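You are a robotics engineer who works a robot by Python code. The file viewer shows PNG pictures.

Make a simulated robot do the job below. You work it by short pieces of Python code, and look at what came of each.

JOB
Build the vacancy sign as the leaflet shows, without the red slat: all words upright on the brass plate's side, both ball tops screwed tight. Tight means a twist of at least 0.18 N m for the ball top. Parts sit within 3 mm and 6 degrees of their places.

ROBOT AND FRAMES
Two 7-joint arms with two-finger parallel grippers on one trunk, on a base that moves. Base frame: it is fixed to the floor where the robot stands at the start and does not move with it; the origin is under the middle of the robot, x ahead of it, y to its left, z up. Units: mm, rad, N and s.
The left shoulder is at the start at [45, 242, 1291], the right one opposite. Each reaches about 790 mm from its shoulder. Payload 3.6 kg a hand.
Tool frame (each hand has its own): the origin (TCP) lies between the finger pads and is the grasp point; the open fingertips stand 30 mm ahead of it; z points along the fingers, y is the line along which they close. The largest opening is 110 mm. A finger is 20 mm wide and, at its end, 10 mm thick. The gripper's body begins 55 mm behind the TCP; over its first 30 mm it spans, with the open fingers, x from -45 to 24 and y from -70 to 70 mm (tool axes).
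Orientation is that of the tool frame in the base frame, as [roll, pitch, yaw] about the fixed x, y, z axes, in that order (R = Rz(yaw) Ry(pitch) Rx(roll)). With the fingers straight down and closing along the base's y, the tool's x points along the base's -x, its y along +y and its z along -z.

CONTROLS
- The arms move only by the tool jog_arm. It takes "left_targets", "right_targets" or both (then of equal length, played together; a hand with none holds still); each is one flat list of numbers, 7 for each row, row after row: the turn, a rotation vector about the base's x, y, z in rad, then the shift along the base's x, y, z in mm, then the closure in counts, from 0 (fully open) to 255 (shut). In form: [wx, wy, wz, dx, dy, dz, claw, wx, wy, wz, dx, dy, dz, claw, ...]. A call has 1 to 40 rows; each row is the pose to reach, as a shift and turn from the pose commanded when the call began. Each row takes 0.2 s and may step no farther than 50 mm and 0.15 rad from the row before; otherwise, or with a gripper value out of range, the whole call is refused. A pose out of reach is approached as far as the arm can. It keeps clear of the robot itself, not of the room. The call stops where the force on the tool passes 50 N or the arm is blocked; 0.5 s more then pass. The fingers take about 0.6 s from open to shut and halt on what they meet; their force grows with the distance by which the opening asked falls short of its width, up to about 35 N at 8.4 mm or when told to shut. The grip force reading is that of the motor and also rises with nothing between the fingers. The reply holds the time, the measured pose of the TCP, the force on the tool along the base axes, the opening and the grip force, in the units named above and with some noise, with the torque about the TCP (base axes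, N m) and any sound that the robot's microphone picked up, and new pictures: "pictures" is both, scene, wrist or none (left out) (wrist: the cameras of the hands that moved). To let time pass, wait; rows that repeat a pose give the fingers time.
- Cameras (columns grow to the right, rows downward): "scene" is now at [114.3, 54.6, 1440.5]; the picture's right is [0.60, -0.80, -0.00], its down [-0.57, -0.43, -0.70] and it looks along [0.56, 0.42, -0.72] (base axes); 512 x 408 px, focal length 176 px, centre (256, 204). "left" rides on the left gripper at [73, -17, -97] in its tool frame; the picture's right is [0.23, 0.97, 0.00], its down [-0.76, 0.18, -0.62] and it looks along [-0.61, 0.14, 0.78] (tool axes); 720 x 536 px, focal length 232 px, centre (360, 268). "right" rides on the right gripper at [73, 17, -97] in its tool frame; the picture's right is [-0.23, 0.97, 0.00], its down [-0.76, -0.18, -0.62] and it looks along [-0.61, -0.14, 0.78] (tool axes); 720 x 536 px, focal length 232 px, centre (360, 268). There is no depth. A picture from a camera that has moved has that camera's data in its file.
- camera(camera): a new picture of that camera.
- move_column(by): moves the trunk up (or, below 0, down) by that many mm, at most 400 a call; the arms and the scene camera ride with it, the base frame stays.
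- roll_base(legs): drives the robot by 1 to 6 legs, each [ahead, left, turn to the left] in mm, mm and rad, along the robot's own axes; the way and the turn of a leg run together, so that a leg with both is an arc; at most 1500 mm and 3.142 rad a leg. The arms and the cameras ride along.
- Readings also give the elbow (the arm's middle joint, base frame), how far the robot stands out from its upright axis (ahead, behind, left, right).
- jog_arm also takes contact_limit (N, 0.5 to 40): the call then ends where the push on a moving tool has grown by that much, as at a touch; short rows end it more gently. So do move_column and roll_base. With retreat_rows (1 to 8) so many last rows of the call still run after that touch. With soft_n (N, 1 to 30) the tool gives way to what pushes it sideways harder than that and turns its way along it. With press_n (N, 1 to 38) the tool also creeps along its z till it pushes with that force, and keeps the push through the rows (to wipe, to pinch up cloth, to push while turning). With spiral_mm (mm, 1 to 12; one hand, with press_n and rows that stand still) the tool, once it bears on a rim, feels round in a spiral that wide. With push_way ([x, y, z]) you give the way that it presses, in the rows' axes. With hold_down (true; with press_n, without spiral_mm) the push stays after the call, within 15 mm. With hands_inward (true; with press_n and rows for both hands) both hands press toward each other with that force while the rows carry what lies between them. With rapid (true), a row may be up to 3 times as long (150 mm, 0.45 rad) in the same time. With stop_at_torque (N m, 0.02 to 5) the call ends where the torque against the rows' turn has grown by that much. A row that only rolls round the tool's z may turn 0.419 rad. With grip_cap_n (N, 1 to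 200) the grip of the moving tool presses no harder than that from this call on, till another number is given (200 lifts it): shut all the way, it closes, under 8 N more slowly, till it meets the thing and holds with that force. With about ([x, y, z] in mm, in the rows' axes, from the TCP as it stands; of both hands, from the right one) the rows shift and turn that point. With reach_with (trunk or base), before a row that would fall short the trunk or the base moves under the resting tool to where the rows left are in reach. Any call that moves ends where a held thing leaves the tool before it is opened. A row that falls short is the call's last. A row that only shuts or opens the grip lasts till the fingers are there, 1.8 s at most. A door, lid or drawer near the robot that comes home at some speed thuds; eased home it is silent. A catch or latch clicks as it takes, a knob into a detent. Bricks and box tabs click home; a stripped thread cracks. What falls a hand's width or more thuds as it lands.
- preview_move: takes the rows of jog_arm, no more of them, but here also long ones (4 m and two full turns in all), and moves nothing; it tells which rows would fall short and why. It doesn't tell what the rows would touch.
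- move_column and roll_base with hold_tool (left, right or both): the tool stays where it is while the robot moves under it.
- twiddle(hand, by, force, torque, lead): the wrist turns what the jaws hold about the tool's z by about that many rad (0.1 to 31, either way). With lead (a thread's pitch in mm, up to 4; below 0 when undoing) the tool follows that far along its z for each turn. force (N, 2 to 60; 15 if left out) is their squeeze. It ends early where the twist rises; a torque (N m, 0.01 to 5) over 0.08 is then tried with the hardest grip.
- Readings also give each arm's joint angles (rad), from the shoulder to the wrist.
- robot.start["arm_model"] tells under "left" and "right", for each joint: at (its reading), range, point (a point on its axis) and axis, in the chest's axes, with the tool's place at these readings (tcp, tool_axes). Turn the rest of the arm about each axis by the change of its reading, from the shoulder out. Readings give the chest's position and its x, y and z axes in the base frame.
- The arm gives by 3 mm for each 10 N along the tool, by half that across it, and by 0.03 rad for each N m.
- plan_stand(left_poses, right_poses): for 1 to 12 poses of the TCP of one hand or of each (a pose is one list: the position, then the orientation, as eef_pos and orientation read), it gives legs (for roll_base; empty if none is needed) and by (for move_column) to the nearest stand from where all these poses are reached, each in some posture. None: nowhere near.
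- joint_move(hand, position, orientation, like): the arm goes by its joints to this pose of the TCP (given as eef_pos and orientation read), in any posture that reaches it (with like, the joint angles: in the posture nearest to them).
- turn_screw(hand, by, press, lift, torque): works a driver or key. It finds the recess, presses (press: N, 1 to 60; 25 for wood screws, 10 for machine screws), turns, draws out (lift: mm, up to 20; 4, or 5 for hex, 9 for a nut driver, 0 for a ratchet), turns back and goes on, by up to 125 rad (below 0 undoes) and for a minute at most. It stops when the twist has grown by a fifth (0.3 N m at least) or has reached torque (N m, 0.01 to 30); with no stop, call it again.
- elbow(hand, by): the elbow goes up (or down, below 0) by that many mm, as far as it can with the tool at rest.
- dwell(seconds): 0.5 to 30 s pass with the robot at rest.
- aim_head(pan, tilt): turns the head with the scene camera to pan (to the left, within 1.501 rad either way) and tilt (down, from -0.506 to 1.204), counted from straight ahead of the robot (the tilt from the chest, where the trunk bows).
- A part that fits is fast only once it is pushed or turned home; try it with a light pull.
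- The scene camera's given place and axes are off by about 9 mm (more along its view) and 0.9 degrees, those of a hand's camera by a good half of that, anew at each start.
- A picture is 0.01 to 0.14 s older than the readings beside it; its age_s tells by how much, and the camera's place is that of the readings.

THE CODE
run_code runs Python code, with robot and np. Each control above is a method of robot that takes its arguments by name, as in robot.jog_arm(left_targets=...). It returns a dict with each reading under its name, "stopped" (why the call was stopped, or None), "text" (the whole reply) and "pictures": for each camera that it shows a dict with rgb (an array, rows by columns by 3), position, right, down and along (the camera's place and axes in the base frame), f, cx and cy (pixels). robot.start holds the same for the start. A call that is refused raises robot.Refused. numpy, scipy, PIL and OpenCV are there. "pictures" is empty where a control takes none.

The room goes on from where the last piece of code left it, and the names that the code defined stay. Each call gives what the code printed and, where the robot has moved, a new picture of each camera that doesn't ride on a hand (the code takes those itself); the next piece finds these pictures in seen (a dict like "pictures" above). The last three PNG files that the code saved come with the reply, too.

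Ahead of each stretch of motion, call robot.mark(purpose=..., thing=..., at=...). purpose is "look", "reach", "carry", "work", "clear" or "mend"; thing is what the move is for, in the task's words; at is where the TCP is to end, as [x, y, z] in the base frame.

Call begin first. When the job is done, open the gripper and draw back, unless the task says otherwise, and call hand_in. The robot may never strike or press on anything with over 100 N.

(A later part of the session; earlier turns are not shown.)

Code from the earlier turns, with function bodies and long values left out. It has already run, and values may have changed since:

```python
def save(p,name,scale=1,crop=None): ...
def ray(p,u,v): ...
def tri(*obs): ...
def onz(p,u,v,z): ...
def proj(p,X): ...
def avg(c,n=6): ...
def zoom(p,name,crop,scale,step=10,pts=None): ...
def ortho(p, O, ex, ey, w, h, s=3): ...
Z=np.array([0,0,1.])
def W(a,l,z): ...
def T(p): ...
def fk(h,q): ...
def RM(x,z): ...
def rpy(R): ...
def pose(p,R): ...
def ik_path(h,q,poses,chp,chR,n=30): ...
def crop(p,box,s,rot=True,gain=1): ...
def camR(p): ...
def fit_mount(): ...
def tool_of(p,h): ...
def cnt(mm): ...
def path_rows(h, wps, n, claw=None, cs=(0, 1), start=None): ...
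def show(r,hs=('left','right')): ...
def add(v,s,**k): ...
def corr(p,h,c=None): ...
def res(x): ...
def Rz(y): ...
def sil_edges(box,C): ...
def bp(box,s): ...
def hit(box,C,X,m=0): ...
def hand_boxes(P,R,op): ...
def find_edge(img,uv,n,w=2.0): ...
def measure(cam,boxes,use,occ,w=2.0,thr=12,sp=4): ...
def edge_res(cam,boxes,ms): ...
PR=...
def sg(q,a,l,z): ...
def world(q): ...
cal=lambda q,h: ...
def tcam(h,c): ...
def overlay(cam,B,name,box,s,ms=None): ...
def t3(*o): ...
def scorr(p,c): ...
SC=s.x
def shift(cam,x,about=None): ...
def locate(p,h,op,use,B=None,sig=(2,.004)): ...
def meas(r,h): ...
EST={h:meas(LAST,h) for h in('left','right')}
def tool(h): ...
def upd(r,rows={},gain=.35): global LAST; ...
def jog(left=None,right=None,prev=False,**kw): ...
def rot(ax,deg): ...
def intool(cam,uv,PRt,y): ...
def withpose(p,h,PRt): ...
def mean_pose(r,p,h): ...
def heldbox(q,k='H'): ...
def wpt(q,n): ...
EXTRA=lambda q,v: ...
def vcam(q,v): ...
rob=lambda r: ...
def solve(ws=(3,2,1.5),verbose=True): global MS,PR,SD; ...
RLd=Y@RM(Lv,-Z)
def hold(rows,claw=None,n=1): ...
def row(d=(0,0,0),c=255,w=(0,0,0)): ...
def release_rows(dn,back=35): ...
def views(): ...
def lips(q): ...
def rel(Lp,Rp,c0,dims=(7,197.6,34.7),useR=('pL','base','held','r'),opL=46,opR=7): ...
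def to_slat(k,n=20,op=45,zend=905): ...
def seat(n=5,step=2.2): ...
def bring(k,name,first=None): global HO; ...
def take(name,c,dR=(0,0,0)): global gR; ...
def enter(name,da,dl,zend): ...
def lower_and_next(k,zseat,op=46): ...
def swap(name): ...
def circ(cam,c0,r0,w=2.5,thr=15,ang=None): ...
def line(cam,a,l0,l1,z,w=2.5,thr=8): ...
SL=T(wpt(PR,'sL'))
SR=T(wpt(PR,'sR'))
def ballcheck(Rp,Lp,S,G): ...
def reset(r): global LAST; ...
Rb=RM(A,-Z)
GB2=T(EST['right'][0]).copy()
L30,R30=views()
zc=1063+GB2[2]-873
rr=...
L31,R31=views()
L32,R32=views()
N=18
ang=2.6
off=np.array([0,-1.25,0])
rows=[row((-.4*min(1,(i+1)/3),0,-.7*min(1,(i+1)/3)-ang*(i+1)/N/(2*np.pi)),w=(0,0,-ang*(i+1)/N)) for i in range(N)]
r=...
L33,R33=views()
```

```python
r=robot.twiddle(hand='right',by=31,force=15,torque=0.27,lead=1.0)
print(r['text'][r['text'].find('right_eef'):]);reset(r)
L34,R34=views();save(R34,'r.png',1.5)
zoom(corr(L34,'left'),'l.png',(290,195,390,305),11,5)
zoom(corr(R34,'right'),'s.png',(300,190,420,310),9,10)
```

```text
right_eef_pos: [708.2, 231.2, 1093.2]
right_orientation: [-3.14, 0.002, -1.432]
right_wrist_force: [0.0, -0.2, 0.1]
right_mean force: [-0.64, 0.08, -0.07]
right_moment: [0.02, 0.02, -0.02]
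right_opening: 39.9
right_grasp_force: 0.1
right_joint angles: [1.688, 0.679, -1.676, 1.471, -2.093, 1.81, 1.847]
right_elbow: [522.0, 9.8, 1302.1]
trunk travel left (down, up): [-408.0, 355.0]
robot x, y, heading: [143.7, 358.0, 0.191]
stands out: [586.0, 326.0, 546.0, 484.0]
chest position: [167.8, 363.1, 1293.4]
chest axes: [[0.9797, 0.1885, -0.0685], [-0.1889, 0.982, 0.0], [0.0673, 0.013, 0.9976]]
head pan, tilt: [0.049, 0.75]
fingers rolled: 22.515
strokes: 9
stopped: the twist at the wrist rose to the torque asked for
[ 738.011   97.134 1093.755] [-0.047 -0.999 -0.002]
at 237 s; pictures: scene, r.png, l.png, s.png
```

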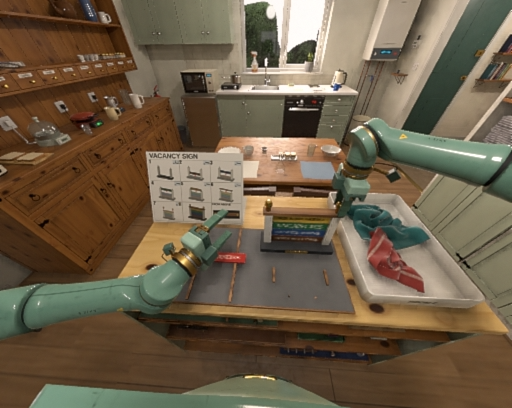

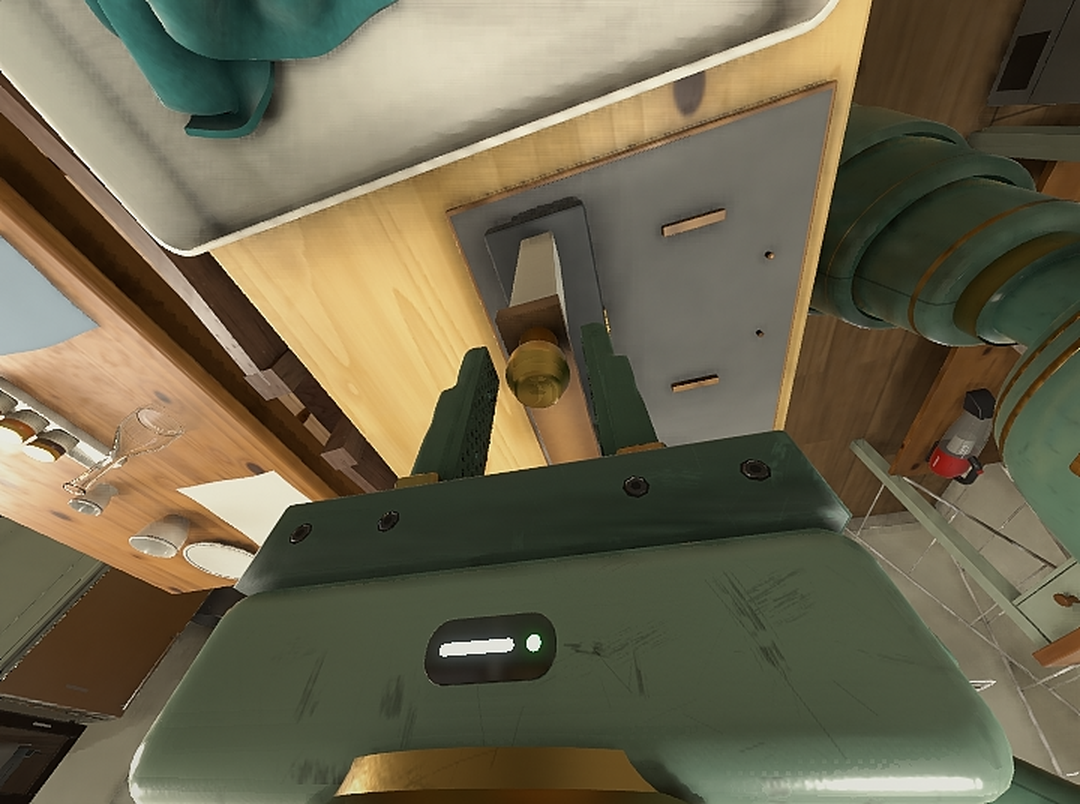

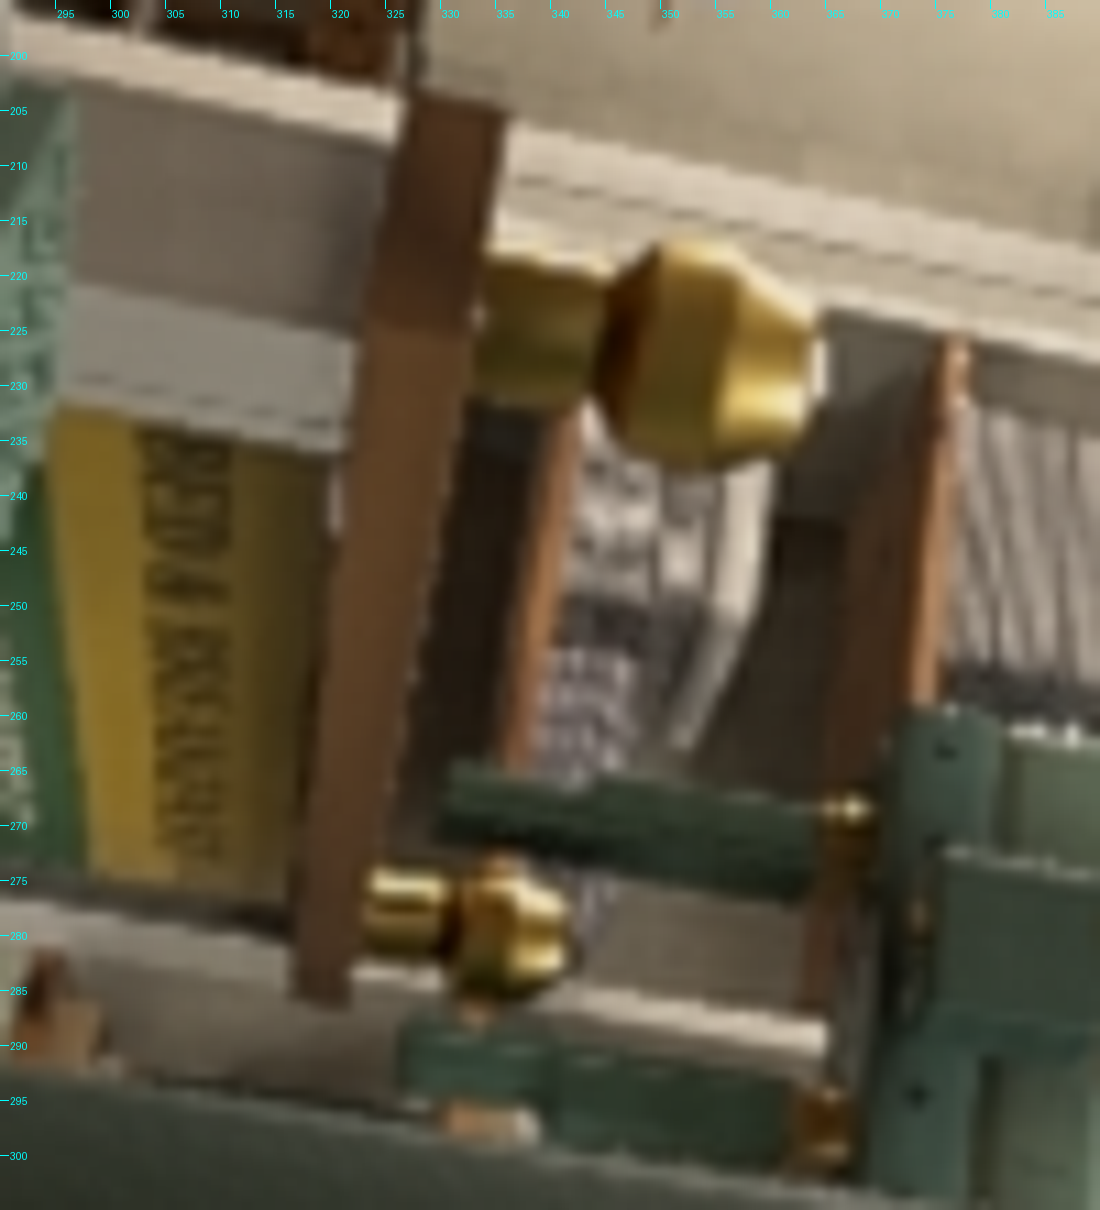

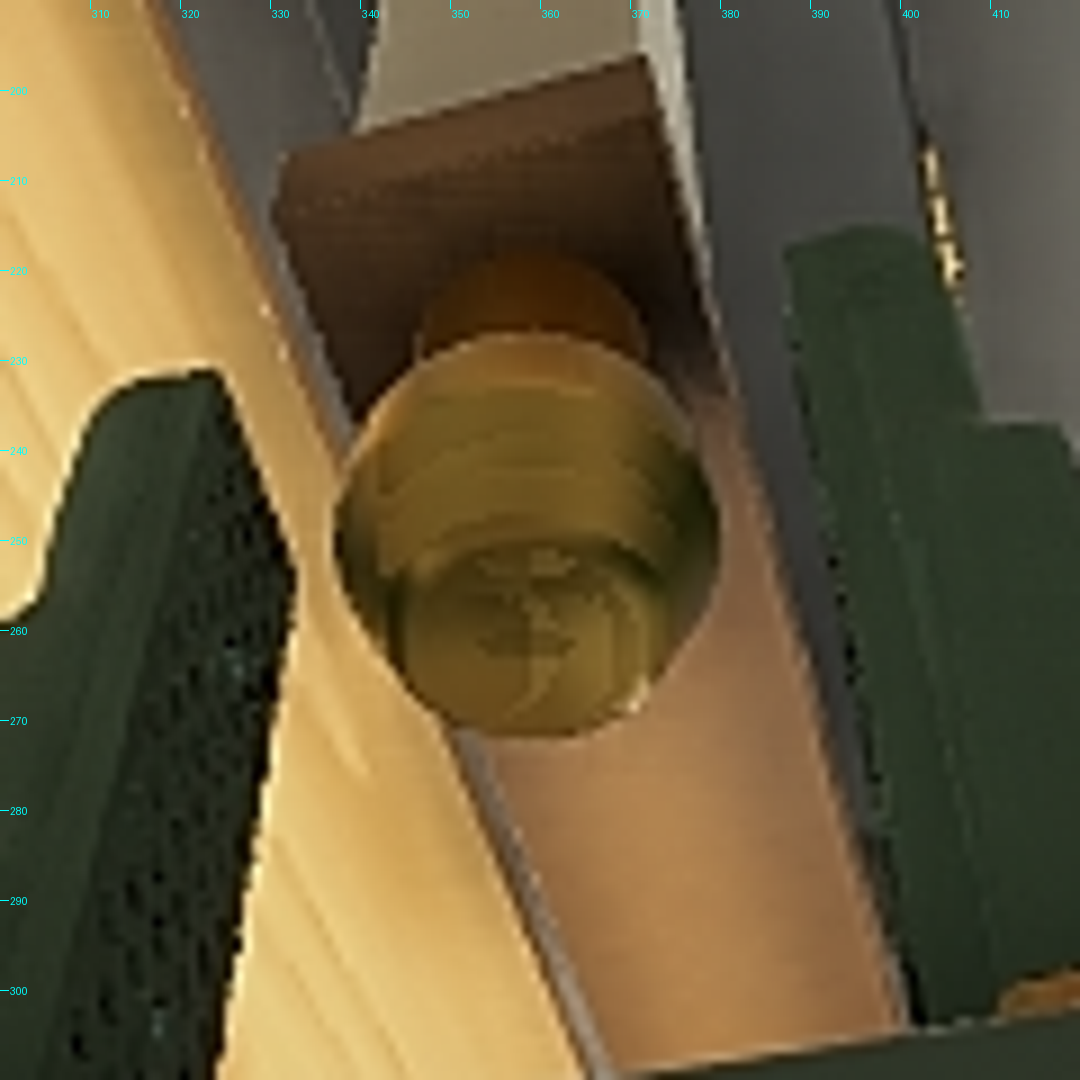

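```python
end=W(670,40,1190)
rr=path_rows('right',[(W(738,97,1145),None),(end,None)],9,0,(.1,.9))
if jog(right=rr,prev=True):
    robot.mark(purpose="clear",thing="vacancy sign",at=end.tolist())
    r=jog(right=rr)
S9=avg('scene');L35,R35=views()
zoom(scorr(S9,SC),'s.png',(170,180,360,320),8,10,[W(SL[0],SL[1],1077),W(SR[0],SR[1],1077),W(PR['r_a'],PR['r_l'],888)])
save(R35,'r.png',1.5);save(L35,'l.png',1.5)
```

```text
every row is in reach
  left est [ 639.5  445.6 1071.4] meas-pred [-1.   1.  -1.1] [ 1. -1.  3.] F [0.5 0.5 0. ] M [-0.02  0.01 -0.01] open 79.6 grip 0.1 q [ 0.72  0.96 -1.41  2.24 -0.7  -0.91  0.45] elb [ 378.  805. 1132.]
  right est [ 669.9   39.8 1190.4] meas-pred [-0.4 -0.5  1.2] [1. 2. 1.] F [-0.4 -0.2  0.2] M [ 0.01 -0.02  0.04] open 109.3 grip 0.1 q [ 1.93  0.94 -1.68  1.76 -2.06  2.04  1.75] elb [ 453. -150. 1350.]
t 239.6 stopped None
at 240 s; pictures: scene, s.png, r.png, l.png
```

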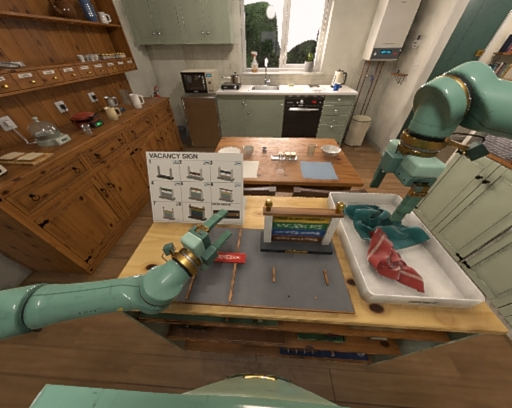

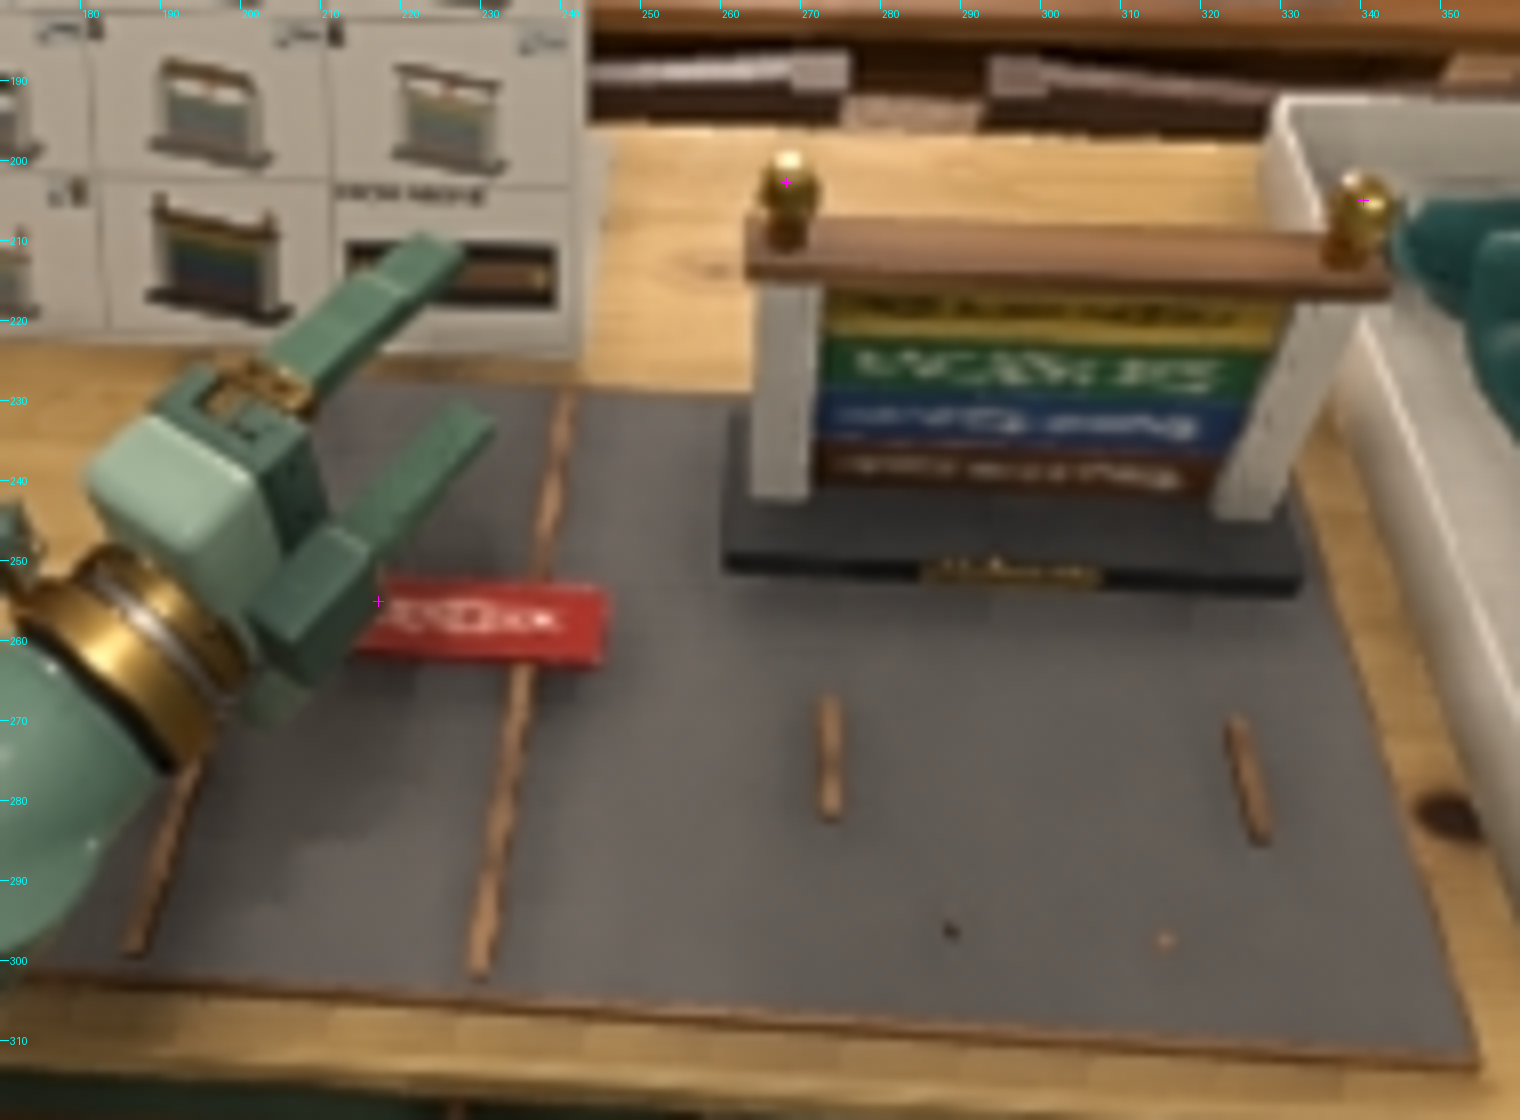

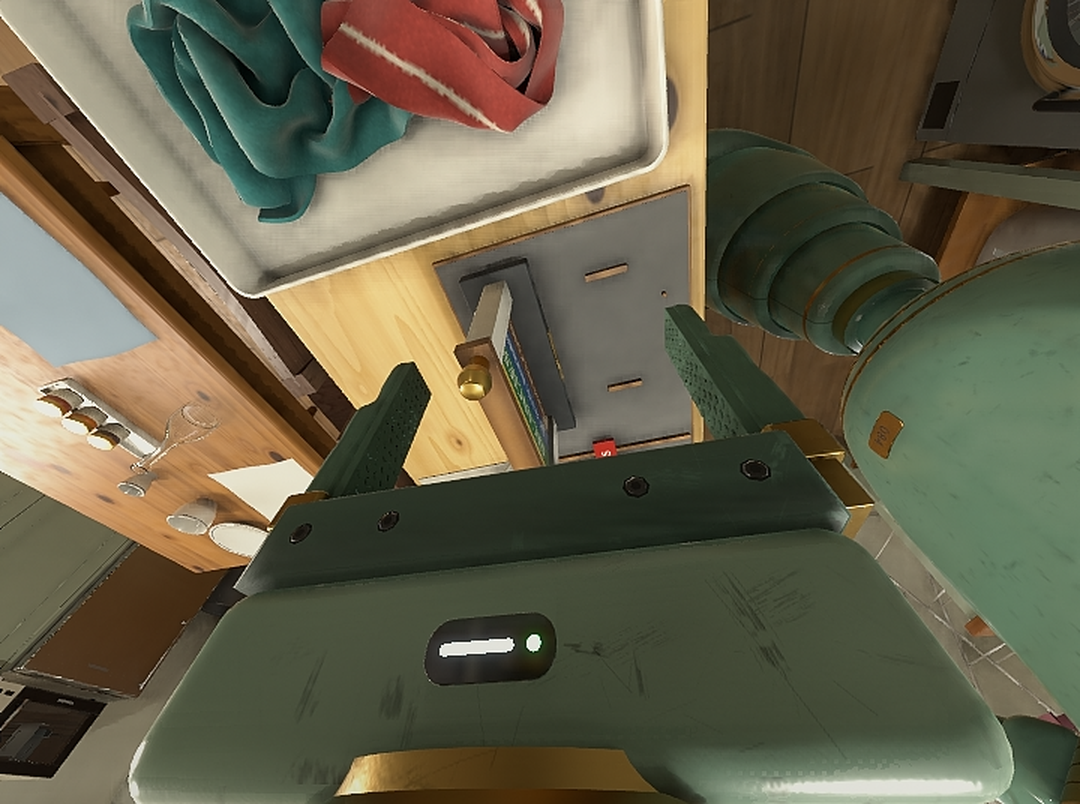

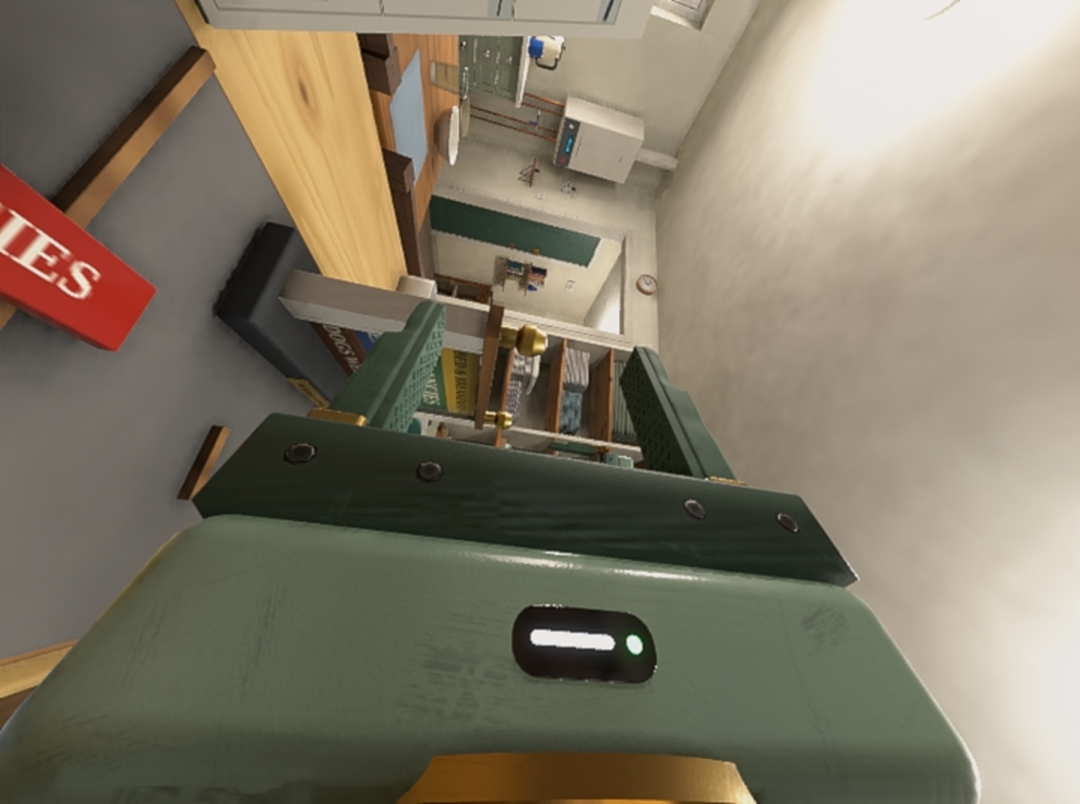

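Request:
hand_in()

```text
Handed in.
```

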